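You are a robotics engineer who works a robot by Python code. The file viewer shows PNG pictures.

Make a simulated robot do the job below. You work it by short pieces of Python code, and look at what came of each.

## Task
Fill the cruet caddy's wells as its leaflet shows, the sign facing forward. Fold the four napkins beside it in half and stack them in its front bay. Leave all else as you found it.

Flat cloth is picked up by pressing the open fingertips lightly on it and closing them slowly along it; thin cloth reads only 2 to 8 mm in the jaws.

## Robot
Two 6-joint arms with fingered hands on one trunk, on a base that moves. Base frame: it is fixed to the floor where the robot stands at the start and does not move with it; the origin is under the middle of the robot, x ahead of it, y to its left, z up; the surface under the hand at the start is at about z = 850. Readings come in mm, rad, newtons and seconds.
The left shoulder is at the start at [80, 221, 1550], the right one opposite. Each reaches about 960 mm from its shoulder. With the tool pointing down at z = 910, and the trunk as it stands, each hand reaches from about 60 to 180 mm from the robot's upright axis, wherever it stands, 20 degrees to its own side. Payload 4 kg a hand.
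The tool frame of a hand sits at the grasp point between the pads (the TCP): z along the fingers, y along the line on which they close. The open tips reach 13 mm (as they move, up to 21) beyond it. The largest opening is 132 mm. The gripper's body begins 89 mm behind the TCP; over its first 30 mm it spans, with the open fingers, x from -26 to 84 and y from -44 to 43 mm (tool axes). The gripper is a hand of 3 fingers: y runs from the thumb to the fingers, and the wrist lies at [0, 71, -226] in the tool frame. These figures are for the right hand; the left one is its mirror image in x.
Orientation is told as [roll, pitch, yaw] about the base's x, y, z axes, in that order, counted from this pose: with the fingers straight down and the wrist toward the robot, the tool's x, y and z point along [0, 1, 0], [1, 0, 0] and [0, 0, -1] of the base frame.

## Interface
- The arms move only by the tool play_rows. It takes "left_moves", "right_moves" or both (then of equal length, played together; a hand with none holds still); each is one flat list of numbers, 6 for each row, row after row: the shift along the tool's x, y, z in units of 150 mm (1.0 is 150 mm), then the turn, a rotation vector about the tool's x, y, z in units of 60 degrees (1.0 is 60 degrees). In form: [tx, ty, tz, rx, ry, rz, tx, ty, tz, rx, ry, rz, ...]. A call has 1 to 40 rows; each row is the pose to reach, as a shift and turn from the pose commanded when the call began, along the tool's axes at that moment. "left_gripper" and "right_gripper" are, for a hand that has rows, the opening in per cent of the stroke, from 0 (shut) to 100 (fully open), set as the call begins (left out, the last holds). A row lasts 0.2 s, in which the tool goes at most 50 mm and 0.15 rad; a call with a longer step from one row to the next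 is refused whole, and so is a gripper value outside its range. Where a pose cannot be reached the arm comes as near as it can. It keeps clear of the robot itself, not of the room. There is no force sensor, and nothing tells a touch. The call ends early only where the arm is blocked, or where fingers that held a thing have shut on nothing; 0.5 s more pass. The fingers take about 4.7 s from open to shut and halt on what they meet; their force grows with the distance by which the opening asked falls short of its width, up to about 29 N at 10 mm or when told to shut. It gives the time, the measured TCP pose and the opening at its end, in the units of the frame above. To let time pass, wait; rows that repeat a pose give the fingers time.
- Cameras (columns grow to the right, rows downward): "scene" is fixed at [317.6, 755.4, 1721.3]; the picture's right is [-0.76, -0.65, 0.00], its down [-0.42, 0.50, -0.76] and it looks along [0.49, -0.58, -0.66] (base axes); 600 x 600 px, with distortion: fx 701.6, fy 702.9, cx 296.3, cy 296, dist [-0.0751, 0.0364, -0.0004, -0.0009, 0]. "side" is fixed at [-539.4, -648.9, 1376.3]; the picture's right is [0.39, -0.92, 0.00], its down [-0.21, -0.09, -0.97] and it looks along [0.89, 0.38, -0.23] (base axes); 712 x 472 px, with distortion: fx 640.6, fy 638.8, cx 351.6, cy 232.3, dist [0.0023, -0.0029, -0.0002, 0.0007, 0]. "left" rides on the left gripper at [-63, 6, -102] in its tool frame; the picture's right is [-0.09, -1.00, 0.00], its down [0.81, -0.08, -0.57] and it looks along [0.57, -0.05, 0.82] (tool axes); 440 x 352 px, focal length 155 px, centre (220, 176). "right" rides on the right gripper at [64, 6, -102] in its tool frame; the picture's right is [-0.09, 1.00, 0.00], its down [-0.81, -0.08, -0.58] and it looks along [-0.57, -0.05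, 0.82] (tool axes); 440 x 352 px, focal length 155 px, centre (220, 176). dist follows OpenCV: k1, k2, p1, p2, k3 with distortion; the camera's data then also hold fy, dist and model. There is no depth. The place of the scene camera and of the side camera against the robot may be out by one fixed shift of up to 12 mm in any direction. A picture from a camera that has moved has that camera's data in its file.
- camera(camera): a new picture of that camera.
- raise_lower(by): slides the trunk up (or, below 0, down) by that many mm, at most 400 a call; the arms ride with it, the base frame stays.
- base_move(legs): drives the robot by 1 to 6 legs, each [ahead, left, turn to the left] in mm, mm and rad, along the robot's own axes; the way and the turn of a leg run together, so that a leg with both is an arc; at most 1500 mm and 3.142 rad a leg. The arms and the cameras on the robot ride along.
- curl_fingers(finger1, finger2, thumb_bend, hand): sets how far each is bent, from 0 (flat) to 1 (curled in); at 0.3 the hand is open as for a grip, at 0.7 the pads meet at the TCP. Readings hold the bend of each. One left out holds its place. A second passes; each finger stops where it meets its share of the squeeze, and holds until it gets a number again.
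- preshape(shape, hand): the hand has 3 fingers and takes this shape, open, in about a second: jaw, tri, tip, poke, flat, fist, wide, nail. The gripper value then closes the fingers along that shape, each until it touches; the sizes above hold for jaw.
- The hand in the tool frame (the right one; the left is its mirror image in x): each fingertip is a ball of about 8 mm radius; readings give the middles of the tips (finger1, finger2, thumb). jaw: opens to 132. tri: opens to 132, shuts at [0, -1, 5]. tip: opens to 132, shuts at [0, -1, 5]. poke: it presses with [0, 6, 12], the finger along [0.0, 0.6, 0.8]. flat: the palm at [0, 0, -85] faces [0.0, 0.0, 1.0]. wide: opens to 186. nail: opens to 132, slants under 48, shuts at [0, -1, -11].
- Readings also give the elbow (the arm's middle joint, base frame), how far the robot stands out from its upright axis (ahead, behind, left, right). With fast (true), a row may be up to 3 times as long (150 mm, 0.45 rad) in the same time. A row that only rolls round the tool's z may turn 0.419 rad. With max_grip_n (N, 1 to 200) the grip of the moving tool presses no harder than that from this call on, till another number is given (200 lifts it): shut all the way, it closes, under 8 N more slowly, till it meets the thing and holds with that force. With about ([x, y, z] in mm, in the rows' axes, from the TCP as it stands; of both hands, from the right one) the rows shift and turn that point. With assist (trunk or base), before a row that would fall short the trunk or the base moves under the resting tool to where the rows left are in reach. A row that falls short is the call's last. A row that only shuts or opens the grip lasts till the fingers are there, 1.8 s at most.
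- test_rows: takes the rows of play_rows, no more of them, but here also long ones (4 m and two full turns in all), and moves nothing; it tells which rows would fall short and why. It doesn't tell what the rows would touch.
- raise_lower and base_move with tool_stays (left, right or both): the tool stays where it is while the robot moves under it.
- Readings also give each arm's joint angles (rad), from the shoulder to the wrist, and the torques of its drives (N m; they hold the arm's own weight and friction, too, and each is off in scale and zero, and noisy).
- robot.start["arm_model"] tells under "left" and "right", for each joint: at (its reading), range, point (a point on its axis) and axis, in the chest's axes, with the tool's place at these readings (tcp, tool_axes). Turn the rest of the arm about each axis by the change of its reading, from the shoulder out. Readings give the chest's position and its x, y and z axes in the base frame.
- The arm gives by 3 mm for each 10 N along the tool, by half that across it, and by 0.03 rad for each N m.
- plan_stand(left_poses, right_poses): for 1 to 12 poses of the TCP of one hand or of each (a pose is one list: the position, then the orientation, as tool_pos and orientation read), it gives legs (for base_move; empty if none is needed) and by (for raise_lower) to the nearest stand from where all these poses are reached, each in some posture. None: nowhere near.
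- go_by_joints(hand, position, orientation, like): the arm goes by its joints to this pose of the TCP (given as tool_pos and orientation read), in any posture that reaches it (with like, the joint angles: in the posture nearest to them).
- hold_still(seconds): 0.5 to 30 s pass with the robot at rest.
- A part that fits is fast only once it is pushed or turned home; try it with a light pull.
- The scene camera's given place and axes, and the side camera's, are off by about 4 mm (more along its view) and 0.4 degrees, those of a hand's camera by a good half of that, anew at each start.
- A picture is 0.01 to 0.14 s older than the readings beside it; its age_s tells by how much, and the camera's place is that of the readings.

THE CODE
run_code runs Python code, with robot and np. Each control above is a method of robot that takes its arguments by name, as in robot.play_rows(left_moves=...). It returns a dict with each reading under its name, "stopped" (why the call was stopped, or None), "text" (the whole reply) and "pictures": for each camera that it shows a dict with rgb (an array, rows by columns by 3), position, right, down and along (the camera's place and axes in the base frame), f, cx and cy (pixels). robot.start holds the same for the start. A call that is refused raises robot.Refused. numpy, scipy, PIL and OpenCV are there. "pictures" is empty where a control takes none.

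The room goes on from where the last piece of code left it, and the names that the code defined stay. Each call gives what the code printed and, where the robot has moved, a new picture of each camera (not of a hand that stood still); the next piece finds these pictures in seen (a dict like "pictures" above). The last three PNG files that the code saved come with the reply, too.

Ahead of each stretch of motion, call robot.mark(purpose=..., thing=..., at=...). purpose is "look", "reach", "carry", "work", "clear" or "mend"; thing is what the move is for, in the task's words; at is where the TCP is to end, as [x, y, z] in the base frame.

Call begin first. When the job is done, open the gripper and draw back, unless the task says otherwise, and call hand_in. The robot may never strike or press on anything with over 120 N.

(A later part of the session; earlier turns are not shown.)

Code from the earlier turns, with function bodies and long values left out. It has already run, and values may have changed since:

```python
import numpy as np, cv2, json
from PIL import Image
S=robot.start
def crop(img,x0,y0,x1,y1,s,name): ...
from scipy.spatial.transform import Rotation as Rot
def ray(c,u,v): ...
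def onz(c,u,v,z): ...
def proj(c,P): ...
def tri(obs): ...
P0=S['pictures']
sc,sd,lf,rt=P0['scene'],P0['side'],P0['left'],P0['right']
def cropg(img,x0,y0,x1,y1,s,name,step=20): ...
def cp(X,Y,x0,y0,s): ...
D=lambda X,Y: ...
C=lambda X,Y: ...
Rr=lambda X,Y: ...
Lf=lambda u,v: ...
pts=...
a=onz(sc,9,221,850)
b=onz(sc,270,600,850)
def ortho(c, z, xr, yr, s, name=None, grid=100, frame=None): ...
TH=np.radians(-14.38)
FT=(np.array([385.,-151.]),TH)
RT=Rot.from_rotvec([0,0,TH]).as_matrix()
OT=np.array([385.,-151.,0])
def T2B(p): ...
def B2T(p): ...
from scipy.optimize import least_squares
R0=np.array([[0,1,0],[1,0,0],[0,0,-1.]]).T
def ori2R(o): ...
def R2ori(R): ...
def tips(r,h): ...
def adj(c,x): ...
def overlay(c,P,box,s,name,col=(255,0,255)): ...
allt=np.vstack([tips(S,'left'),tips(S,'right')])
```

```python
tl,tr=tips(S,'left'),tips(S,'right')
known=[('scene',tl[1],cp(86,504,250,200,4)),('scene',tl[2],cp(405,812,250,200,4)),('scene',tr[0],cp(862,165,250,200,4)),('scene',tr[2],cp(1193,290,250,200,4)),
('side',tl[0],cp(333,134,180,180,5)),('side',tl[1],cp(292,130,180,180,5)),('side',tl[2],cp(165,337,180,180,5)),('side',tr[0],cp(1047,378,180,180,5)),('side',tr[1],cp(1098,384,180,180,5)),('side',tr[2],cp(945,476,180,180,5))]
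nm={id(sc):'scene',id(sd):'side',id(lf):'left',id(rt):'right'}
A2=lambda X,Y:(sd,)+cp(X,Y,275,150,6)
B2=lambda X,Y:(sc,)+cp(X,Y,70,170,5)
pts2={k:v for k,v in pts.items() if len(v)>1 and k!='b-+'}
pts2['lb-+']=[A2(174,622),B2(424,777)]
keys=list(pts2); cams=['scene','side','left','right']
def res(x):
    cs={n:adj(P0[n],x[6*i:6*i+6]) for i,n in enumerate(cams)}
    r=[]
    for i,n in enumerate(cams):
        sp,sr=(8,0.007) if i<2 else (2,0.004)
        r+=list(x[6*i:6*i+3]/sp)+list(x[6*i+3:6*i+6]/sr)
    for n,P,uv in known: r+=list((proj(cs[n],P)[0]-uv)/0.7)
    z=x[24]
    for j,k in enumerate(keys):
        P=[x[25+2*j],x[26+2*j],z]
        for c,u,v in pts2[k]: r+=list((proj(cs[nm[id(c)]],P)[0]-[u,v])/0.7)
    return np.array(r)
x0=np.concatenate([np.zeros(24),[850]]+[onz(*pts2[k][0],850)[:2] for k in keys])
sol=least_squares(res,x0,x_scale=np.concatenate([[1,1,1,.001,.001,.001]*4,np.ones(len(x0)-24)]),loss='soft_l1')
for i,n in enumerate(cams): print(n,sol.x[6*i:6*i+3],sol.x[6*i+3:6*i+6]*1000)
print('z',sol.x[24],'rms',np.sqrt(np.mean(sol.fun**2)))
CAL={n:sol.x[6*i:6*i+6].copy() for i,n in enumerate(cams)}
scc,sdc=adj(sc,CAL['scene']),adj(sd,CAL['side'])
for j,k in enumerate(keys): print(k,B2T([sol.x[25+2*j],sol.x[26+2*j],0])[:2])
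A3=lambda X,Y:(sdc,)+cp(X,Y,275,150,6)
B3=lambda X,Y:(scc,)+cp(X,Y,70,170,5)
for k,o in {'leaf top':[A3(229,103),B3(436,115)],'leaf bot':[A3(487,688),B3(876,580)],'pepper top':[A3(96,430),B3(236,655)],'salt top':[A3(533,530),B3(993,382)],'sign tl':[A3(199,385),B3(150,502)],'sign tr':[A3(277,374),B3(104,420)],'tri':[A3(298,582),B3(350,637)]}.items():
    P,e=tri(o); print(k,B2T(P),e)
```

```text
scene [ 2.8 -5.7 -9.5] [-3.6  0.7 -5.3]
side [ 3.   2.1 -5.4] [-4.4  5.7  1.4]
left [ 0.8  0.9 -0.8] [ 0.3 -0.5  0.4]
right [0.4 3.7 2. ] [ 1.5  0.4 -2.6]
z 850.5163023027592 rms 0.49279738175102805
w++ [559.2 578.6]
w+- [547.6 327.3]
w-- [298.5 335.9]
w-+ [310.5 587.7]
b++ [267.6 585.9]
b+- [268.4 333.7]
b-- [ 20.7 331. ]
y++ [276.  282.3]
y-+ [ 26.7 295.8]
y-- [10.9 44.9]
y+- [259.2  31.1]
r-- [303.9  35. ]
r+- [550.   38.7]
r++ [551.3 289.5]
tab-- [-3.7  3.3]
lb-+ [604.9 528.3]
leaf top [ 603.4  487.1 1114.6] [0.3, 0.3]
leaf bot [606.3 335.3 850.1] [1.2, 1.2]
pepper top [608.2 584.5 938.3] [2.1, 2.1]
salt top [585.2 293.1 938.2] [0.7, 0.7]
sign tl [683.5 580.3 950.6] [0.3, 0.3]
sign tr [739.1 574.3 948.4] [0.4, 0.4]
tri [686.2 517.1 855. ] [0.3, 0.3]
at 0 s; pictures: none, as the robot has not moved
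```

```python
AM={h:{k:np.array(v,float) for k,v in S['arm_model'][h].items()} for h in ['left','right']}
IDX=[0,1,3,4,5,6]
def fk(h,q):
    m=AM[h]; R=np.eye(3); t=np.zeros(3); pts=[]; ax=[]
    for i in range(7):
        pts.append(R@m['point'][i]+t); a=m['axis'][i]; ax.append(R@a)
        if i==2: continue
        Ri=Rot.from_rotvec(a/np.linalg.norm(a)*(q[i]-m['at'][i])).as_matrix()
        ti=m['point'][i]-Ri@m['point'][i]
        t=R@ti+t; R=R@Ri
    return R@m['tcp']+t, R@m['tool_axes'].T, np.array(pts), np.array(ax)
def ik(h,p,Rt,q0,it=60):
    q=np.array(q0,float); lo,hi=AM[h]['range'].T
    for k in range(it):
        pp,RR,pts,ax=fk(h,q)
        e=np.concatenate([p-pp,200*Rot.from_matrix(Rt@RR.T).as_rotvec()])
        if np.linalg.norm(e)<0.05: break
        J=np.array([np.concatenate([np.cross(ax[i],pp-pts[i]),200*ax[i]]) for i in IDX]).T
        dq=J.T@np.linalg.solve(J@J.T+4*np.eye(6),e)
        dq*=min(1,0.4/np.abs(dq).max())
        q[IDX]+=dq; q=np.clip(q,lo,hi)
    return q,np.linalg.norm(e)
def Rz(a): return Rot.from_rotvec([0,0,a]).as_matrix()
# tool attitude in table frame: yaw counted from "fingers far (+v), thumb near"; pitch>0 tips point to +v; roll>0 tips point to +u
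def att(yaw=0,pitch=0,roll=0):
    return Rot.from_rotvec([0,-np.radians(roll),0]).as_matrix()@Rot.from_rotvec([np.radians(pitch),0,0]).as_matrix()@Rz(np.radians(90+yaw))@R0
def chest_T(u,v,hd,z): return np.array([u,v,z])+Rz(np.radians(hd))@[8,0,0],Rz(np.radians(hd))
def ikT(h,p,R,stand,q0=None):
    c,Rc=chest_T(*stand); best=None
    seeds=[q0] if q0 is not None else [[0,.6,0,1,0,-1.5,r] for r in (0,1.5,-1.5,2.8,-2.8)]
    for s in seeds:
        q,e=ik(h,Rc.T@(np.array(p,float)-c),Rc.T@R,s)
        if best is None or e<best[1]-0.1: best=(q,e)
    q,e=best; pts=fk(h,q)[2]@Rc.T+c
    return q,e,pts
np.set_printoptions(precision=2,suppress=True,linewidth=170)
print(att(), att(0,30,0)[:,2], att(0,0,30)[:,2])
print('black box',B2T(onz(rt,35,266,0)),B2T(onz(rt,72,301,0)),B2T(onz(rt,10,264,0)))
for st in [(580,-330,90,1550),(580,-330,90,1450),(580,-180,90,1450),(580,-180,90,1350)]:
    print(st)
    for h,p,R,n in [('right',(600,220,925),att(-90),'vin -90'),('right',(600,220,925),att(-45),'vin -45'),('right',(690,265,1000),att(0),'well1'),('right',(1010,265,940),att(0),'well6'),('right',(600,50,900),att(0),'picks'),
        ('left',(608,584,920),att(90,20,0),'pep'),('left',(608,584,920),att(90,45,0),'pep45'),('left',(711,577,935),att(0,0,45),'sign'),('right',(711,577,935),att(170,0,45),'signR'),('left',(711,577,935),att(180,0,45),'signL180'),
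        ('left',(329,457,860),att(0),'whiteL'),('right',(529,457,860),att(0),'whiteR'),('left',(750,190,880),att(0),'bayL'),('right',(950,190,880),att(0),'bayR')]:
        q,e,pts=ikT(h,p,R,st); print('  ',n,q,round(e,1),'wrist',pts[5].round())
```

```text
[[-1.  0.  0.]
 [ 0.  1.  0.]
 [ 0.  0. -1.]] [ 0.    0.5  -0.87] [ 0.5   0.   -0.87]
black box [-2047.2  -2712.98     0.  ] [-2073.97 -4195.06     0.  ] [-2373.64 -2704.74     0.  ]
(580, -330, 90, 1550)
   vin -90 [-0.27  0.29  0.    1.23  0.69 -1.36  1.75] 0.0 wrist [ 671.  220. 1151.]
   vin -45 [-0.28  0.47  0.    0.96  0.61 -1.77  1.09] 0.0 wrist [ 650.  270. 1151.]
   well1 [-0.19  0.63  0.    0.93  0.15 -2.01  0.24] 75.8 wrist [ 691.  337. 1233.]
   well6 [ 0.35  0.82  0.    0.39 -0.23 -1.88 -0.34] 10.8 wrist [1007.  326. 1172.]
   picks [-0.5   0.11  0.    1.41  0.37 -2.01  0.6 ] 35.4 wrist [ 600.  121. 1127.]
   pep [-0.23  0.85  0.    0.47  0.48 -0.9   1.58] 178.1 wrist [ 503.  365. 1212.]
   pep45 [-0.25  0.66  0.    0.61  0.68 -0.5   1.16] 138.3 wrist [ 502.  313. 1145.]
   sign [-0.2   0.9   0.    0.43  0.61 -1.93 -0.04] 298.3 wrist [ 489.  380. 1231.]
   signR [-0.34  0.94  0.    0.2  -0.99 -0.64 -2.55] 187.6 wrist [ 595.  338. 1184.]
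   signL180 [-0.31  0.91  0.    0.19 -1.83  0.03 -0.5 ] 156.0 wrist [ 547.  332. 1166.]
   whiteL [ 0.04  0.77  0.    0.54 -0.02 -2.   -0.02] 182.4 wrist [ 335.  361. 1184.]
   whiteR [-0.34  0.77  0.    0.59  0.17 -2.    0.3 ] 218.1 wrist [ 597.  333. 1200.]
   bayL [-0.66  0.69  0.    0.56  0.38 -1.82  0.63] 59.4 wrist [ 714.  214. 1145.]
   bayR [ 0.29  0.5   0.    0.78 -0.2  -1.95 -0.3 ] 0.0 wrist [ 950.  261. 1106.]
(580, -330, 90, 1450)
   vin -90 [-0.27  0.29  0.    1.53  0.67 -1.59  1.94] 0.0 wrist [ 671.  220. 1151.]
   vin -45 [-0.28  0.44  0.    1.3   0.68 -2.01  1.29] 4.8 wrist [ 650.  270. 1151.]
   well1 [-0.17  0.65  0.    1.31  0.23 -2.01  0.33] 195.1 wrist [ 701.  333. 1271.]
   well6 [ 0.34  0.72  0.    0.89 -0.29 -2.01 -0.45] 79.2 wrist [1008.  337. 1173.]
   picks [-0.48  0.11  0.    1.75  0.48 -2.01  0.76] 133.3 wrist [ 608.  126. 1145.]
   pep [-0.23  0.97  0.    0.43  0.54 -0.98  1.56] 130.2 wrist [ 511.  397. 1179.]
   pep45 [-0.26  0.85  0.    0.48  0.51 -0.53  1.37] 102.3 wrist [ 521.  361. 1114.]
   sign [-0.21  0.91  0.    0.59  0.64 -2.01  0.01] 246.2 wrist [ 496.  398. 1194.]
   signR [-0.33  1.04  0.    0.2  -1.04 -0.8  -2.54] 142.7 wrist [ 587.  371. 1148.]
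   signL180 [-0.24  0.93  0.    0.43  0.18 -0.45 -2.51] 137.2 wrist [ 517.  384. 1152.]
   whiteL [ 0.04  1.03  0.    0.2  -0.02 -1.82 -0.04] 122.3 wrist [ 334.  404. 1143.]
   whiteR [-0.34  0.88  0.    0.57  0.19 -2.01  0.35] 159.0 wrist [ 586.  364. 1162.]
   bayL [-0.66  1.15  0.    0.03  0.39 -1.58  0.53] 7.4 wrist [ 762.  276. 1168.]
   bayR [ 0.28  0.41  0.    1.25 -0.25 -2.01 -0.39] 98.4 wrist [ 948.  262. 1117.]
(580, -180, 90, 1450)
   vin -90 [-0.39 -0.08  0.    1.99  0.64 -1.59  2.08] 0.0 wrist [ 671.  220. 1151.]
   vin -45 [-0.39  0.06  0.    1.83  0.74 -2.01  1.48] 18.1 wrist [ 650.  270. 1151.]
   well1 [-0.11  0.31  0.    2.03  0.65 -2.01  0.73] 307.8 wrist [ 753.  323. 1320.]
   well6 [ 0.42  0.3   0.    1.64 -0.49 -2.01 -0.74] 163.8 wrist [ 996.  341. 1195.]
   picks [-0.73 -0.21  0.    2.06  0.62 -2.01  1.04] 90.5 wrist [ 603.  125. 1134.]
   pep [-0.29  0.81  0.    0.62  0.7  -1.01  1.47] 0.0 wrist [ 537.  507. 1132.]
   pep45 [-0.33  0.5   0.    1.01  0.72 -0.72  1.24] 0.0 wrist [ 537.  424. 1079.]
   sign [-0.25  0.93  0.    0.43  0.71 -1.98 -0.04] 138.2 wrist [ 521.  532. 1150.]
   signR [-0.4   0.85  0.    0.43 -1.13 -1.07 -2.42] 30.3 wrist [ 555.  479. 1103.]
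   signL180 [-0.31  1.1   0.    0.03  1.28 -0.27  2.62] 21.1 wrist [ 555.  518. 1137.]
   whiteL [ 0.05  1.12  0.    0.03 -0.03 -1.64 -0.04] 3.9 wrist [ 328.  555. 1154.]
   whiteR [-0.41  0.8   0.    0.57  0.26 -2.01  0.43] 51.4 wrist [ 552.  476. 1115.]
   bayL [-0.83  0.42  0.    1.21  0.57 -2.01  1.  ] 19.2 wrist [ 750.  261. 1106.]
   bayR [ 0.37  0.02  0.    1.8  -0.38 -2.01 -0.59] 137.0 wrist [ 942.  264. 1127.]
(580, -180, 90, 1350)
   vin -90 [-0.39  0.02  0.    2.19  0.67 -1.84  2.27] 0.0 wrist [ 671.  220. 1151.]
   vin -45 [-0.38  0.16  0.    2.03  0.9  -2.01  1.75] 82.8 wrist [ 655.  273. 1157.]
   well1 [-0.05  0.6   0.    1.84  1.5  -2.01  1.53] 326.9 wrist [ 778.  393. 1300.]
   well6 [ 0.34  0.45  0.    1.83 -0.87 -2.01 -1.12] 252.9 wrist [ 962.  355. 1224.]
   picks [-0.64 -0.08  0.    2.32  0.95 -2.01  1.41] 188.9 wrist [ 620.  143. 1157.]
   pep [-0.29  0.76  0.    0.99  0.6  -1.27  1.69] 0.0 wrist [ 537.  507. 1132.]
   pep45 [-0.33  0.49  0.    1.31  0.56 -0.96  1.48] 0.0 wrist [ 537.  424. 1080.]
   sign [-0.25  1.    0.    0.52  0.79 -2.01  0.1 ] 83.6 wrist [ 528.  557. 1126.]
   signR [-0.4   0.91  0.    0.57 -1.08 -1.19 -2.59] 0.0 wrist [ 543.  507. 1086.]
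   signL180 [-0.31  0.77  0.    0.86  0.5  -0.74 -2.74] 0.0 wrist [ 551.  506. 1094.]
   whiteL [ 0.05  0.75  0.    0.93 -0.04 -2.01 -0.07] 114.9 wrist [ 330.  529. 1102.]
   whiteR [-0.41  1.17  0.    0.06  0.27 -1.88  0.4 ] 12.3 wrist [ 534.  517. 1091.]
   bayL [-0.82  0.45  0.    1.48  0.7  -2.01  1.2 ] 92.7 wrist [ 747.  266. 1114.]
   bayR [ 0.27  0.14  0.    2.12 -0.72 -2.01 -0.91] 262.5 wrist [ 901.  268. 1173.]
at 0 s; pictures: none, as the robot has not moved
```

```python
LAST=dict(S)
def standT(r=None):
    r=r or LAST; x,y,h=r['robot x, y, heading']; p=B2T([x,y,0]); return p[0],p[1],np.degrees(h-TH),r['chest position'][2]
def leg(a,b):
    th=np.radians(b[2]-a[2]); d=Rz(-np.radians(a[2]))[:2,:2]@(np.array(b[:2],float)-a[:2])
    if abs(th)>1e-4: d=Rz(-th/2)[:2,:2]@d*(th/2)/np.sin(th/2)
    return [float(d[0]),float(d[1]),float(th)]
def poseT(h,r=None):
    r=r or LAST; return B2T(r[h+'_tool_pos']),RT.T@ori2R(r[h+'_orientation'])
def upd(r):
    LAST.update({k:v for k,v in r.items() if k!='pictures'})
    if r['stopped']: print('STOPPED',r['stopped'])
    return r
print(standT())
robot.mark(purpose='reach',thing='cruet caddy and its cruets',at=[float(x) for x in T2B([506,321,994])])
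r=upd(robot.base_move(legs=[leg(standT()[:3],(-330,-330,50))]))
print(standT()); 
ok=np.hypot(standT()[0]+330,standT()[1]+330)<30 and not r['stopped']
if ok:
    r=upd(robot.base_move(legs=[leg(standT()[:3],(290,-335,90))])); print(standT())
print(r['text'])
```

```text
(np.float64(-412.5725810396115), np.float64(50.519653347119906), np.float64(14.32270422048692), 1549.5)
(np.float64(-327.7344157316621), np.float64(-333.13042902897064), np.float64(51.163890447398856), 1549.5)
(np.float64(292.31964315154977), np.float64(-337.2685520883181), np.float64(89.83854161872942), 1549.6)
clock: 6.5
left_tool_pos: [554.1, 212.2, 1019.1]
left_orientation: [-0.002, -0.499, 1.313]
left_width: 131.9
left_shape: jaw
left_bend: [0.3, 0.3, 0.3]
left_fingertips: [[-12.0, 73.7, 4.7], [12.5, 74.1, 4.3], [0.4, -74.9, 4.2]]
left_joint angles: [0.0, 0.641, 0.0, 0.988, 0.0, -1.826, -0.002]
left_joint torques: [0.4, 21.81, 0.03, 6.59, 0.03, 0.11, -0.09]
left_elbow: [455.0, -169.0, 1272.0]
right_tool_pos: [947.1, 27.5, 994.9]
right_orientation: [-0.002, 0.002, 1.313]
right_width: 131.9
right_shape: jaw
right_bend: [0.3, 0.3, 0.3]
right_fingertips: [[12.1, 74.7, 5.3], [-12.3, 74.8, 5.1], [-0.2, -75.7, 4.6]]
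right_joint angles: [-0.023, 0.885, 0.0, 0.443, 0.016, -2.025, 0.026]
right_joint torques: [0.59, 22.46, -1.51, 6.29, 0.0, -0.44, 0.1]
right_elbow: [890.0, -222.0, 1342.0]
trunk travel left (down, up): [-802.0, 38.0]
robot x, y, heading: [584.4, -550.3, 1.317]
stands out: [810.0, 290.0, 300.0, 290.0]
chest position: [582.5, -543.2, 1549.6]
chest axes: [[0.2554, 0.9668, -0.0034], [-0.9668, 0.2554, -0.0012], [-0.0003, 0.0036, 1.0]]
at 6 s; pictures: scene, right, left, side
```

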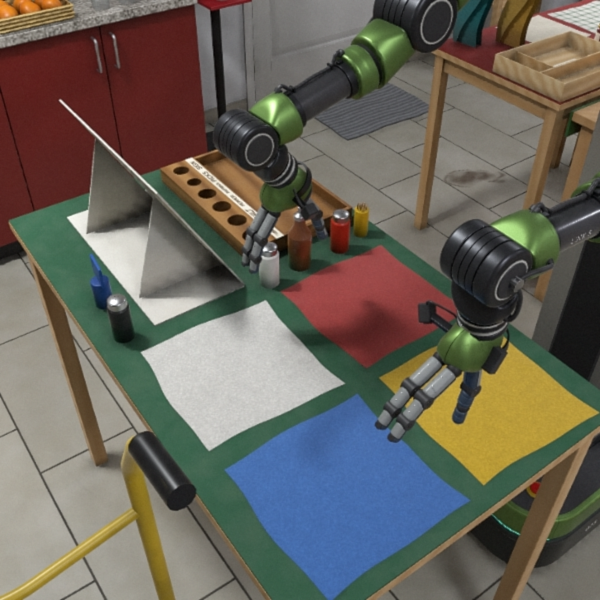

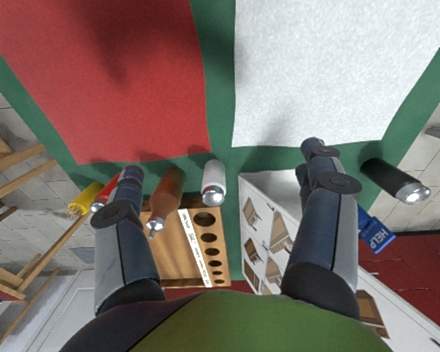

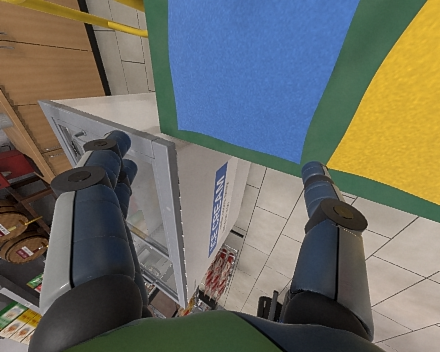

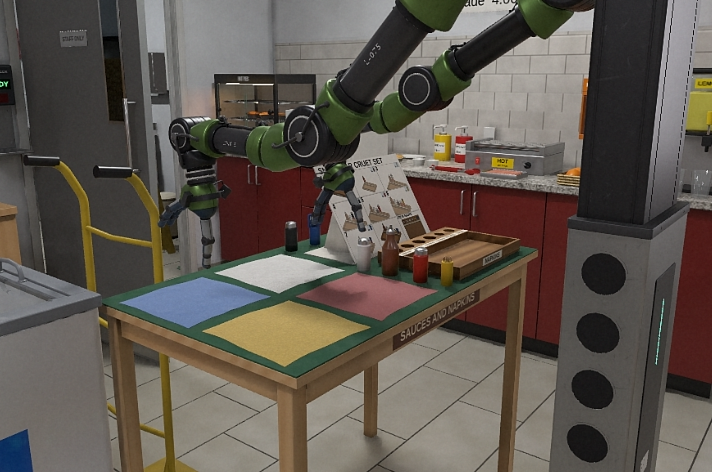

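```python
P1=dict(seen)
def cal(n,c): return adj(c,CAL[n]) if n in ('scene','side') else c
sc1,sd1=cal('scene',P1['scene']),cal('side',P1['side'])
def avg(n,k=6):
    cs=[robot.camera(camera=n)['pictures'][n] for i in range(k)]
    c=dict(cs[0]); c['rgb']=np.mean([x['rgb'].astype(float) for x in cs],0).round().astype(np.uint8); return c
def on_u(c,u,v,U,ax=0):
    o,d=ray(c,u,v); o=B2T(o); d=d@RT; return o+d*(U-o[ax])/d[ax]
for U in (180,200,220): print(on_u(sd1,568,222,U),on_u(sd1,651,228,U),on_u(sd1,592,50,U))
for U in (380,400): print(on_u(sd1,689,204,U))
print(on_u(sc1,533,340,400), on_u(sc1,552,362,380))
for z in (100,200,300): print([B2T(onz(sc1,u,v,z)).round() for u,v in [(470,530),(490,552),(530,568),(560,556),(599,525)]])
cropg(P1['side']['rgb'],300,145,460,295,7,'a.png',10)
cropg(P1['right']['rgb'],50,140,440,310,3,'b.png',20)
cropg(P1['scene']['rgb'],440,260,600,600,3,'c.png',20)
```

```text
[ 180.   -391.8  1153.76] [ 180.   -508.33 1161.62] [ 180.   -404.76 1404.63]
[ 200.   -385.12 1149.19] [ 200.   -504.1  1157.21] [ 200.   -398.35 1405.34]
[ 220.   -378.43 1144.61] [ 220.   -499.87 1152.8 ] [ 220.   -391.94 1406.05]
[ 380.  -518.8 1165.7]
[ 400.   -515.48 1162.12]
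[ 400.   -392.24  452.95] [ 380.   -491.78  327.48]
[array([225., -63., 100.]), array([152., -59., 100.]), array([  63., -107.,  100.]), array([  39., -193.,  100.]), array([  35., -345.,  100.])]
[array([193.,  -6., 200.]), array([125.,  -2., 200.]), array([ 41., -47., 200.]), array([  19., -128.,  200.]), array([  15., -271.,  200.])]
[array([162.,  51., 300.]), array([ 97.,  54., 300.]), array([ 20.,  12., 300.]), array([ -1., -63., 300.]), array([  -5., -196.,  300.])]
at 6 s; pictures: a.png, b.png, c.png
```

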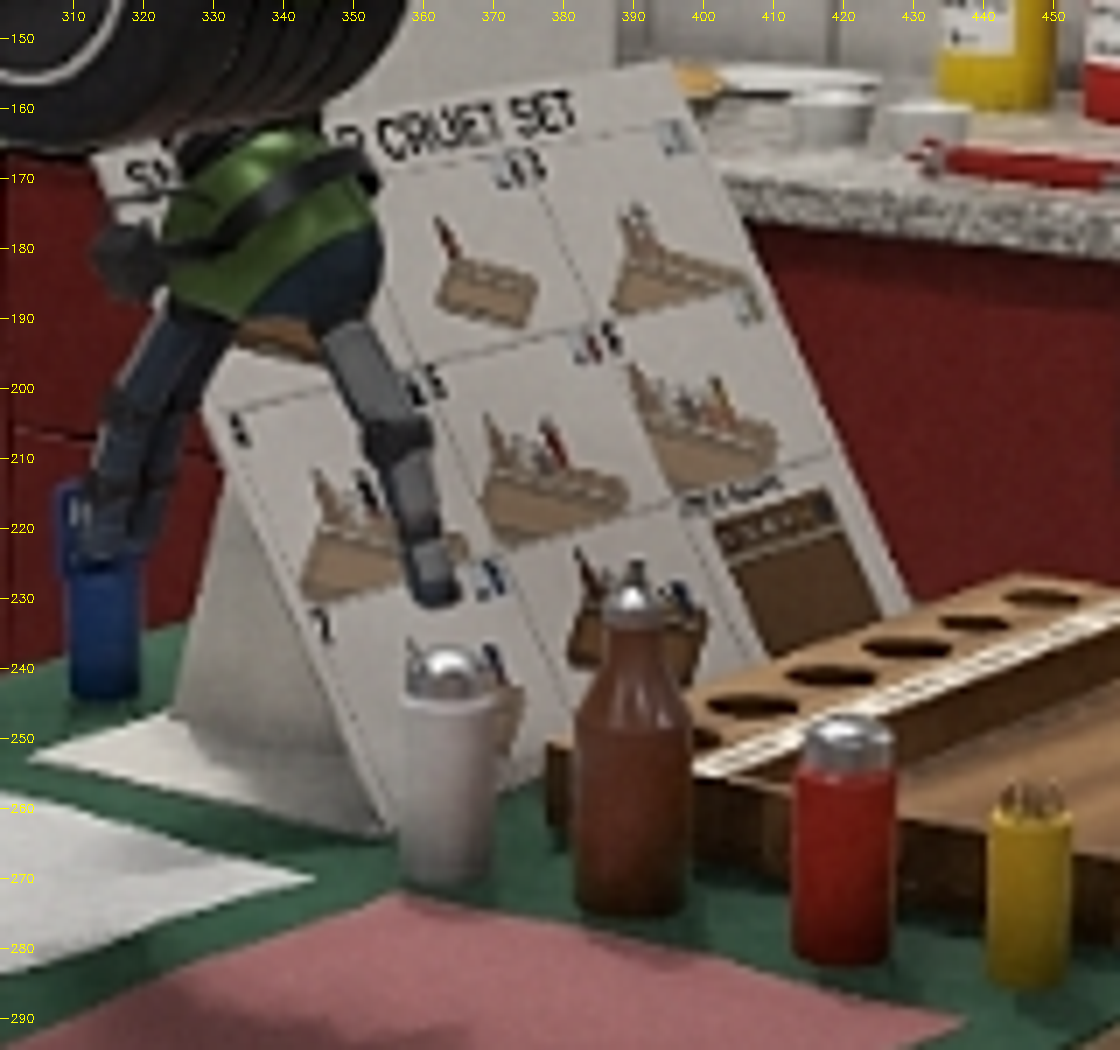

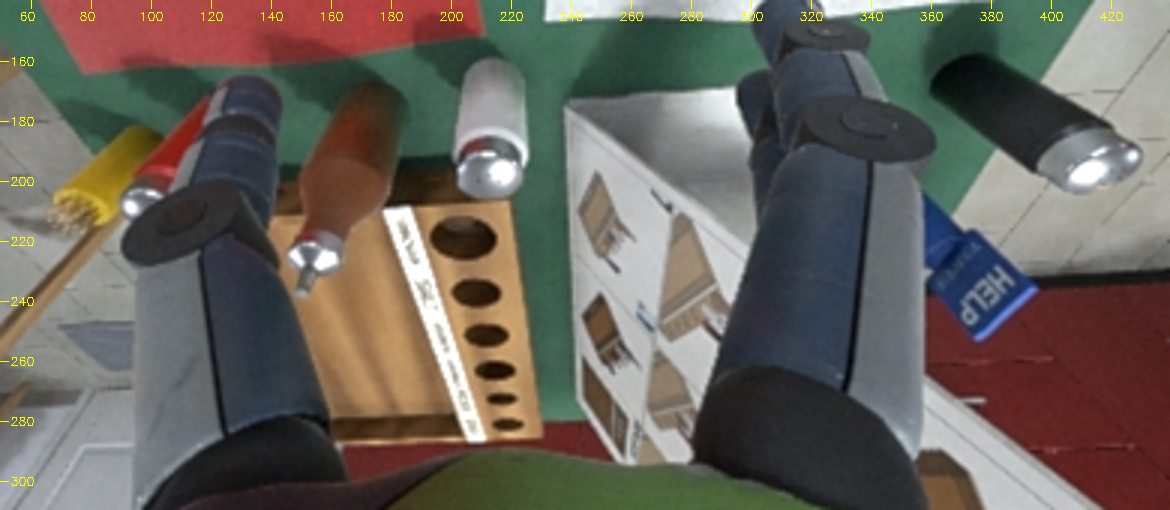

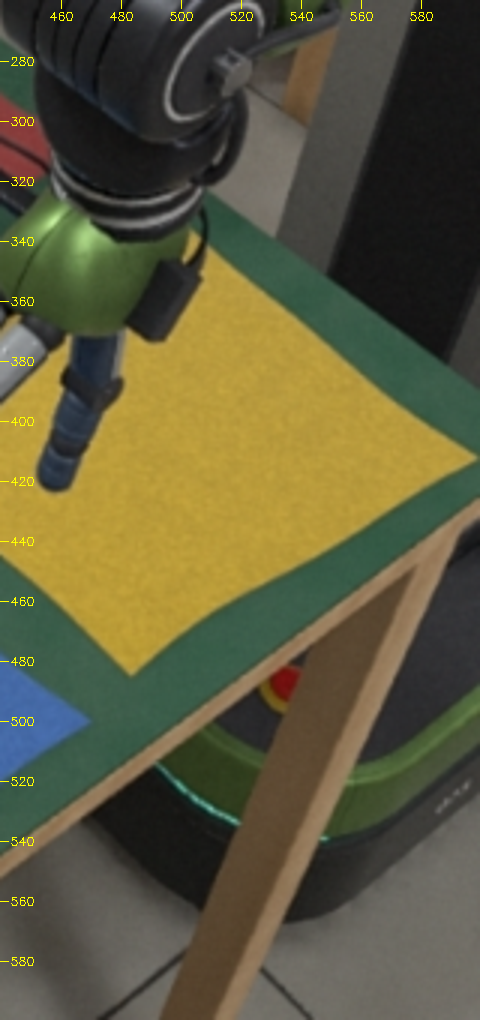

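```python
def hc(n,c):  # hand camera, with its mount correction (in the camera's own axes)
    M=np.stack([c['right'],c['down'],c['along']],1); x=HC[n]
    return adj(c,np.concatenate([M@x[:3],M@x[3:]]))
HC={}
for n in ['left','right']:
    c=P0[n]; M=np.stack([c['right'],c['down'],c['along']],1); HC[n]=np.concatenate([M.T@CAL[n][:3],M.T@CAL[n][3:]])*0
print(P1['right']['position'],P1['right']['along'])
a=ortho(P1['right'],850.5,(280,720),(0,660),1.3,None,grid=50,frame=FT)
b=ortho(sc1,850.5,(280,720),(0,660),1.3,None,grid=50,frame=FT)
Image.fromarray(np.hstack([a,b])).save('a.png')
cropg(P1['scene']['rgb'],150,130,390,300,5,'b.png',10)
cropg(P1['side']['rgb'],350,215,550,300,6,'c.png',10)
```

```text
[ 887.9   49.1 1096.4] [ 0.54 -0.2  -0.82]
at 6 s; pictures: a.png, b.png, c.png
```

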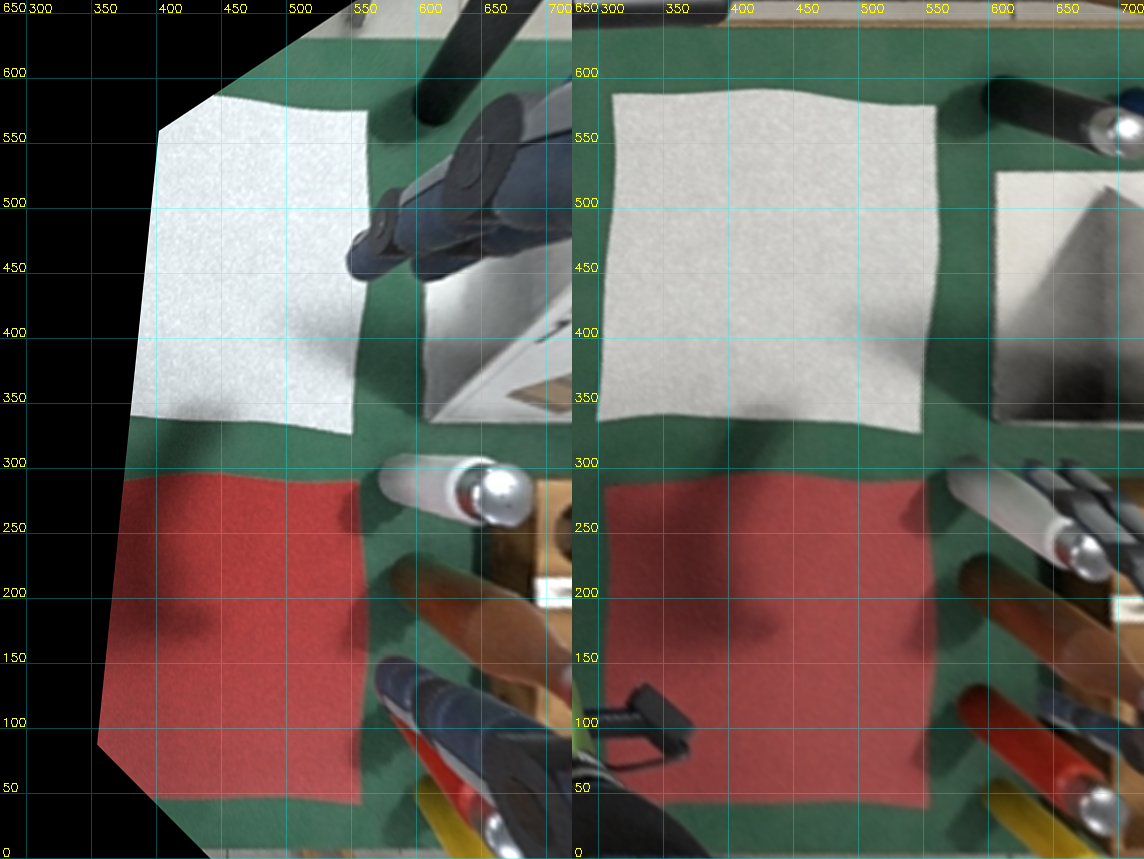

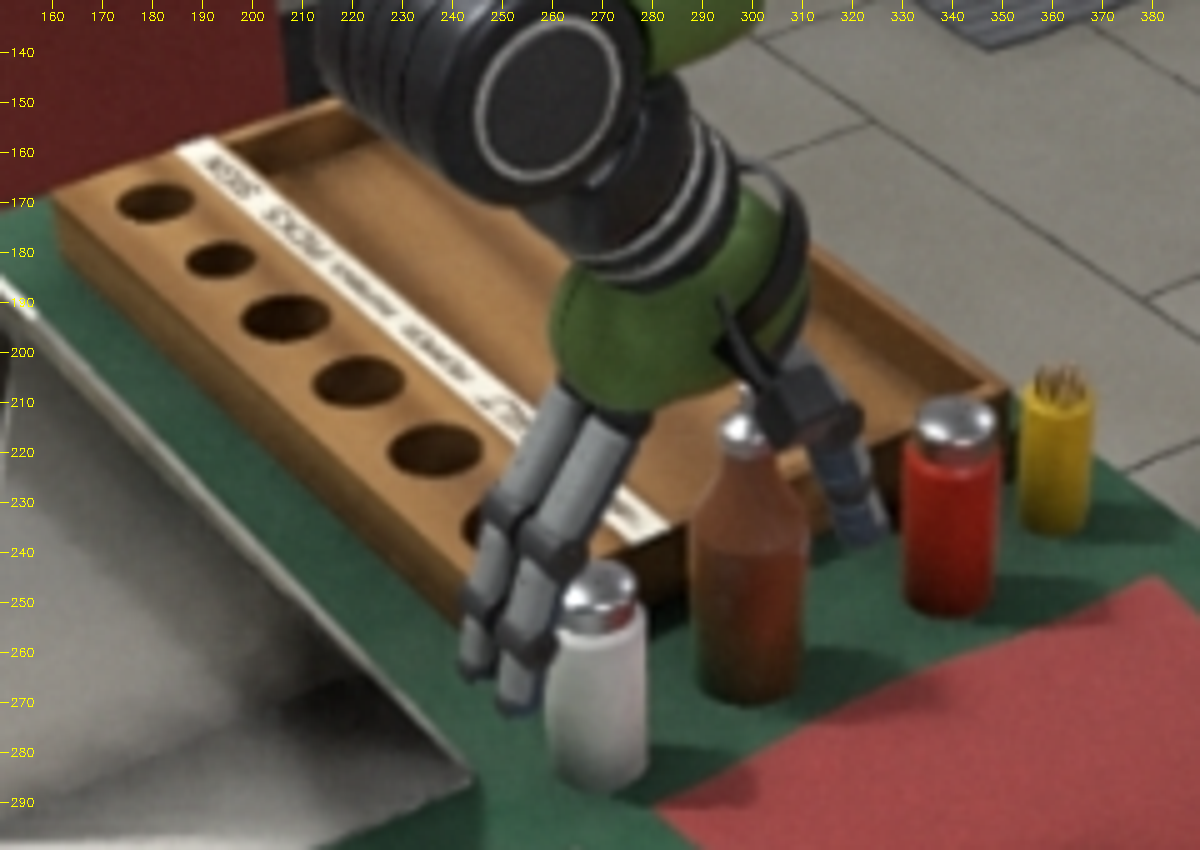

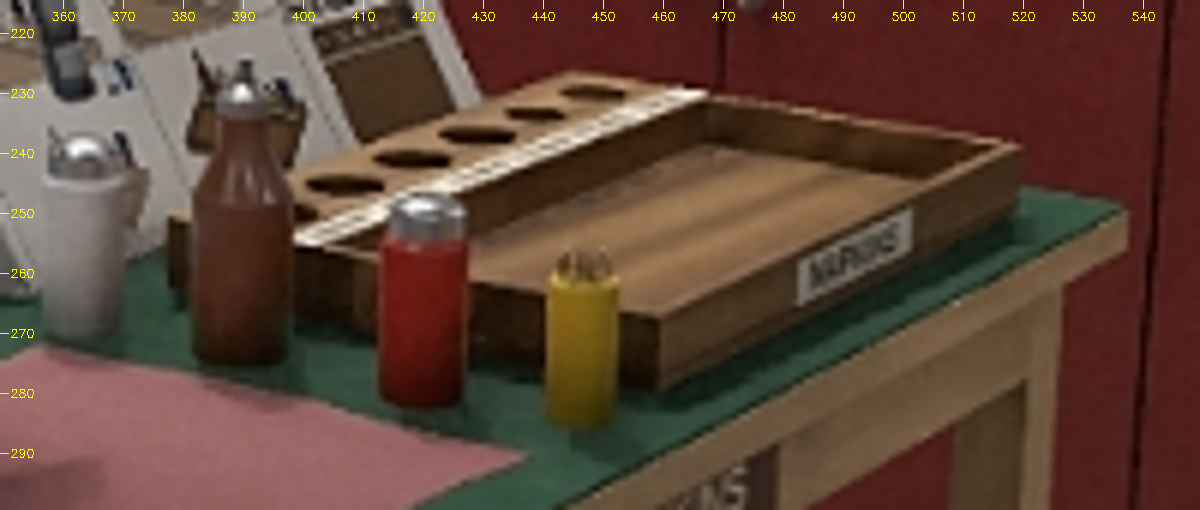

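```python
Cs=lambda X,Y:(sc1,)+cp(X,Y,150,130,5)
Ds=lambda X,Y:(sd1,)+cp(X,Y,350,215,6)
Rs=lambda X,Y:(P1['right'],)+cp(X,Y,50,140,3)
O={'w1':[B3(921,326),Rs(463,238)],'w2':[Cs(435,450),Ds(345,185),Rs(477,292)],'w3':[Cs(358,381),Ds(413,159),Rs(486,335)],'w4':[Cs(285,317),Ds(478,135),Rs(495,370)],'w5':[Cs(220,259),Ds(537,114),Rs(501,399)],'w6':[Cs(156,203),Ds(595,92),Rs(507,424)],
'c_br':[Cs(52,195),Ds(572,70),Rs(542,437)],'c_bl':[B3(900,402),Ds(168,218),Rs(512,200)],'c_fl':[Cs(1008,390),Ds(660,317)],'c_fr':[(scc,)+cp(643,141,40,90,3),Ds(1022,146)],
'bay_br_floor':[(scc,)+cp(492,226,40,90,3),Ds(708,143)],'bay_fr_floor':[(scc,)+cp(641,177,40,90,3)]*1,
'salt':[Cs(600,581),Ds(85,140),Rs(490,175)],'vin':[B3(1149,184),Ds(245,61),Rs(303,293)],'pap':[Cs(956,418),Ds(429,200)],'picks':[Cs(1058,388),Ds(582,272)],'pep':[B3(236,655),A3(96,430),Rs(1103,163)],
'sign tl':[A3(199,385),B3(150,502),Rs(1038,290)],'sign tr':[A3(277,374),B3(104,420),Rs(980,340)]}
for k,o in O.items():
    if len(o)>1:
        P,e=tri(o); print(k,B2T(P).round(1),e, 'fixed only',B2T(tri(o[:2])[0]).round(1))
print(B2T(onz(*O['bay_fr_floor'][0],856)), on_u(*Ds(708,143),1030), on_u(*Ds(708,97),1030))
def cyl(u,v,r,z,n=24):
    a=np.linspace(0,2*np.pi,n,endpoint=False); return T2B(np.stack([u+r*np.cos(a),v+r*np.sin(a),np.full(n,z)],1))
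for X,Y,n in [(240,172,'vin shoulder'),(240,122,'vin cap bottom'),(85,180,'salt shoulder')]:
    print(n,on_u(*Ds(X,Y),595))
```

```text
w1 [687.1 260.5 888.7] [0.2, 0.2] fixed only [687.1 260.5 888.7]
w2 [753.8 259.8 887. ] [0.7, 0.5, 1.2] fixed only [754.  259.5 887.4]
w3 [815.4 259.3 887.3] [0.7, 0.5, 1.2] fixed only [815.8 259.3 887.8]
w4 [877.4 259.2 886.8] [0.8, 0.8, 1.6] fixed only [877.6 259.  887.6]
w5 [936.  258.5 886.6] [0.7, 0.6, 1.3] fixed only [936.2 258.5 887.3]
w6 [996.2 258.1 886.3] [0.5, 1.2, 1.7] fixed only [996.3 258.2 887.2]
c_br [1032.2  293.   886.3] [0.5, 1.6, 1.2] fixed only [1032.1  292.7  887. ]
c_bl [653.8 294.7 887. ] [2.3, 1.0, 2.8] fixed only [652.6 292.8 886.9]
c_fl [655.5  36.1 885.5] [0.9, 0.9] fixed only [655.5  36.1 885.5]
c_fr [1034.9   34.7  885.5] [0.0, 0.0] fixed only [1034.9   34.7  885.5]
bay_br_floor [1006.7  194.   870.1] [2.9, 2.9] fixed only [1006.7  194.   870.1]
salt [584.2 292.2 938.5] [1.4, 1.2, 1.8] fixed only [583.7 291.  938.7]
vin [599.4 214.5 984.7] [2.1, 0.4, 1.9] fixed only [598.1 213.3 985.4]
pap [593.7 116.  937.3] [1.4, 1.4] fixed only [593.7 116.  937.3]
picks [609.8  48.9 914.9] [0.2, 0.2] fixed only [609.8  48.9 914.9]
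pep [610.4 583.4 935.4] [1.6, 4.4, 3.9] fixed only [608.2 584.5 938.3]
sign tl [685.9 579.6 949.2] [2.4, 0.7, 2.5] fixed only [683.5 580.3 950.6]
sign tr [739.9 574.  947.8] [1.0, 0.4, 1.0] fixed only [739.1 574.3 948.4]
[1030.99   40.46  856.  ] [1030.    207.4   860.66] [1030.    208.67  885.78]
vin shoulder [595.   213.42 934.66]
vin cap bottom [595.   213.86 957.46]
salt shoulder [595.   298.61 916.94]
at 6 s; pictures: none, as the robot has not moved
```

```python
ITEM={'vinegar':(599,214),'salt':(584.5,292),'pepper':(609.5,583.5),'paprika':(594,116),'picks':(610,49),'sign':(712,577)}
WELL={'vinegar':(687,260.3),'salt':(753.8,259.8),'pepper':(815.5,259.3),'paprika':(877.4,259),'picks':(936,258.5),'sign':(996.2,258.1)}
LEAF=np.array([[u,335+t*152,850+t*265] for u in np.linspace(604,1031,44) for t in np.linspace(0,1,32)]+[[u,335+a*(182-b*70)+b*0,850+b*200] for u in (686,950) for a in (1,) for b in np.linspace(0,1,20)])
def body(h,p,R,pts,w=60):
    s=1 if h=='right' else -1
    B=[]
    for t in np.linspace(0,1,9): B.append((pts[1]*(1-t)+pts[3]*t,55))
    for t in np.linspace(0,1,12): B.append((pts[3]*(1-t)+pts[5]*t,48 if t<0.35 or t>0.8 else 35))
    B.append((pts[5],58))
    for q,r in [((0,35,-180),42),((0,0,-125),45),((64*s,6,-102),24),((-45*s,5,-145),22),((0,w/2+8,0),10),((0,-w/2-8,0),10),((12,w/2+8,0),10),((-12,w/2+8,0),10),((0,w/2+22,-45),22),((0,-w/2-22,-45),14)]: B.append((p+R@np.array(q),r))
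    return B
def clear(B,P=None):
    P=LEAF if P is None else P
    return min(np.linalg.norm(P-c,axis=1).min()-r for c,r in B)
def margin(h,q):
    lo,hi=AM[h]['range'].T; m=np.minimum(q-lo,hi-q); return m[IDX].min()
def attz(yaw,pitch,roll,y0): return Rz(np.radians(y0))@att(yaw,pitch,roll)
out=[]
for h in ['left','right']:
  for su in (390,480,560,640,700):
    for sv in (-80,-150):
      for sz in (1380,1450,1520):
        for yaw,roll,pit in ([(0,0,0),(0,20,0),(0,35,0),(0,50,0),(0,0,10),(0,30,8)]+([(180,45,0),(180,58,0)] if h=='right' else [])):
            R=attz(yaw,pit,roll,-6); ok=True; ms=[];cl=[]
            for dz in (0,25):
                p=np.array([712,577,935+dz]); 
                w=p+R@[0,71,-226]; sh=np.array([su+(221 if h=='right' else -221),sv+82,sz])
                if np.linalg.norm(w-sh)>718: ok=False;break
                q,e,pts=ikT(h,p,R,(su,sv,90,sz),q0=[0,.8,0,.6,0,-1.5,0 if yaw==0 else -2.5])
                if e>0.5: ok=False;break
                ms.append(margin(h,q)); cl.append(clear(body(h,p,R,pts,40)))
            if ok and min(cl)>10: print(h,su,sv,sz,(yaw,roll,pit),'margin',round(min(ms),2),'clear',round(min(cl)),q)
```

```text
right 390 -80 1450 (180, 58, 0) margin 0.05 clear 31 [-0.18  0.43  0.    1.11 -1.11 -1.11 -2.95]
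right 390 -80 1520 (0, 0, 10) margin 0.01 clear 31 [ 0.17  0.72  0.    0.75 -0.04 -2.   -0.07]
right 390 -80 1520 (180, 58, 0) margin 0.32 clear 32 [-0.18  0.5   0.    0.78 -1.25 -1.01 -2.68]
right 480 -80 1450 (180, 58, 0) margin 0.18 clear 21 [-0.34  0.51  0.    0.98 -1.15 -1.24 -2.83]
right 480 -150 1380 (180, 58, 0) margin 0.13 clear 23 [-0.3   0.75  0.    0.78 -1.14 -1.22 -2.88]
right 560 -80 1380 (180, 58, 0) margin 0.09 clear 13 [-0.47  0.6   0.    1.03 -1.13 -1.41 -2.91]
right 560 -80 1450 (180, 58, 0) margin 0.32 clear 15 [-0.47  0.65  0.    0.74 -1.18 -1.32 -2.68]
right 560 -80 1520 (0, 0, 10) margin 0.0 clear 31 [-0.11  0.7   0.    0.8   0.12 -2.01  0.23]
right 640 -80 1520 (0, 0, 10) margin 0.08 clear 31 [-0.24  0.77  0.    0.66  0.18 -1.93  0.36]
at 6 s; pictures: none, as the robot has not moved
```

```python
def planeview(c,O,ex,ey,w,h,s):
    X,Y=np.meshgrid(np.arange(0,w,1/s),np.arange(0,h,1/s))
    P=T2B(np.array(O)+X.reshape(-1,1)*np.array(ex)+Y.reshape(-1,1)*np.array(ey))
    uv=proj(c,P).astype(np.float32)
    return cv2.remap(c['rgb'],uv[:,0].reshape(X.shape),uv[:,1].reshape(X.shape),cv2.INTER_LANCZOS4)
def leafview(c,s=2.4): return planeview(c,[590,492,1124],[1,0,0],[0,-0.4975,-0.8674],455,330,s)
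sa=cal('side',avg('side',8)); ra=avg('right',8)
def sharp(im,sg=3,a=1.2):
    f=im.astype(float); return np.clip(f+a*(f-cv2.GaussianBlur(f,(0,0),sg)),0,255).astype(np.uint8)
Image.fromarray(sharp(leafview(sa),6)).save('a.png'); Image.fromarray(leafview(ra)).save('b.png')
```

```text
at 6 s; pictures: a.png, b.png
```

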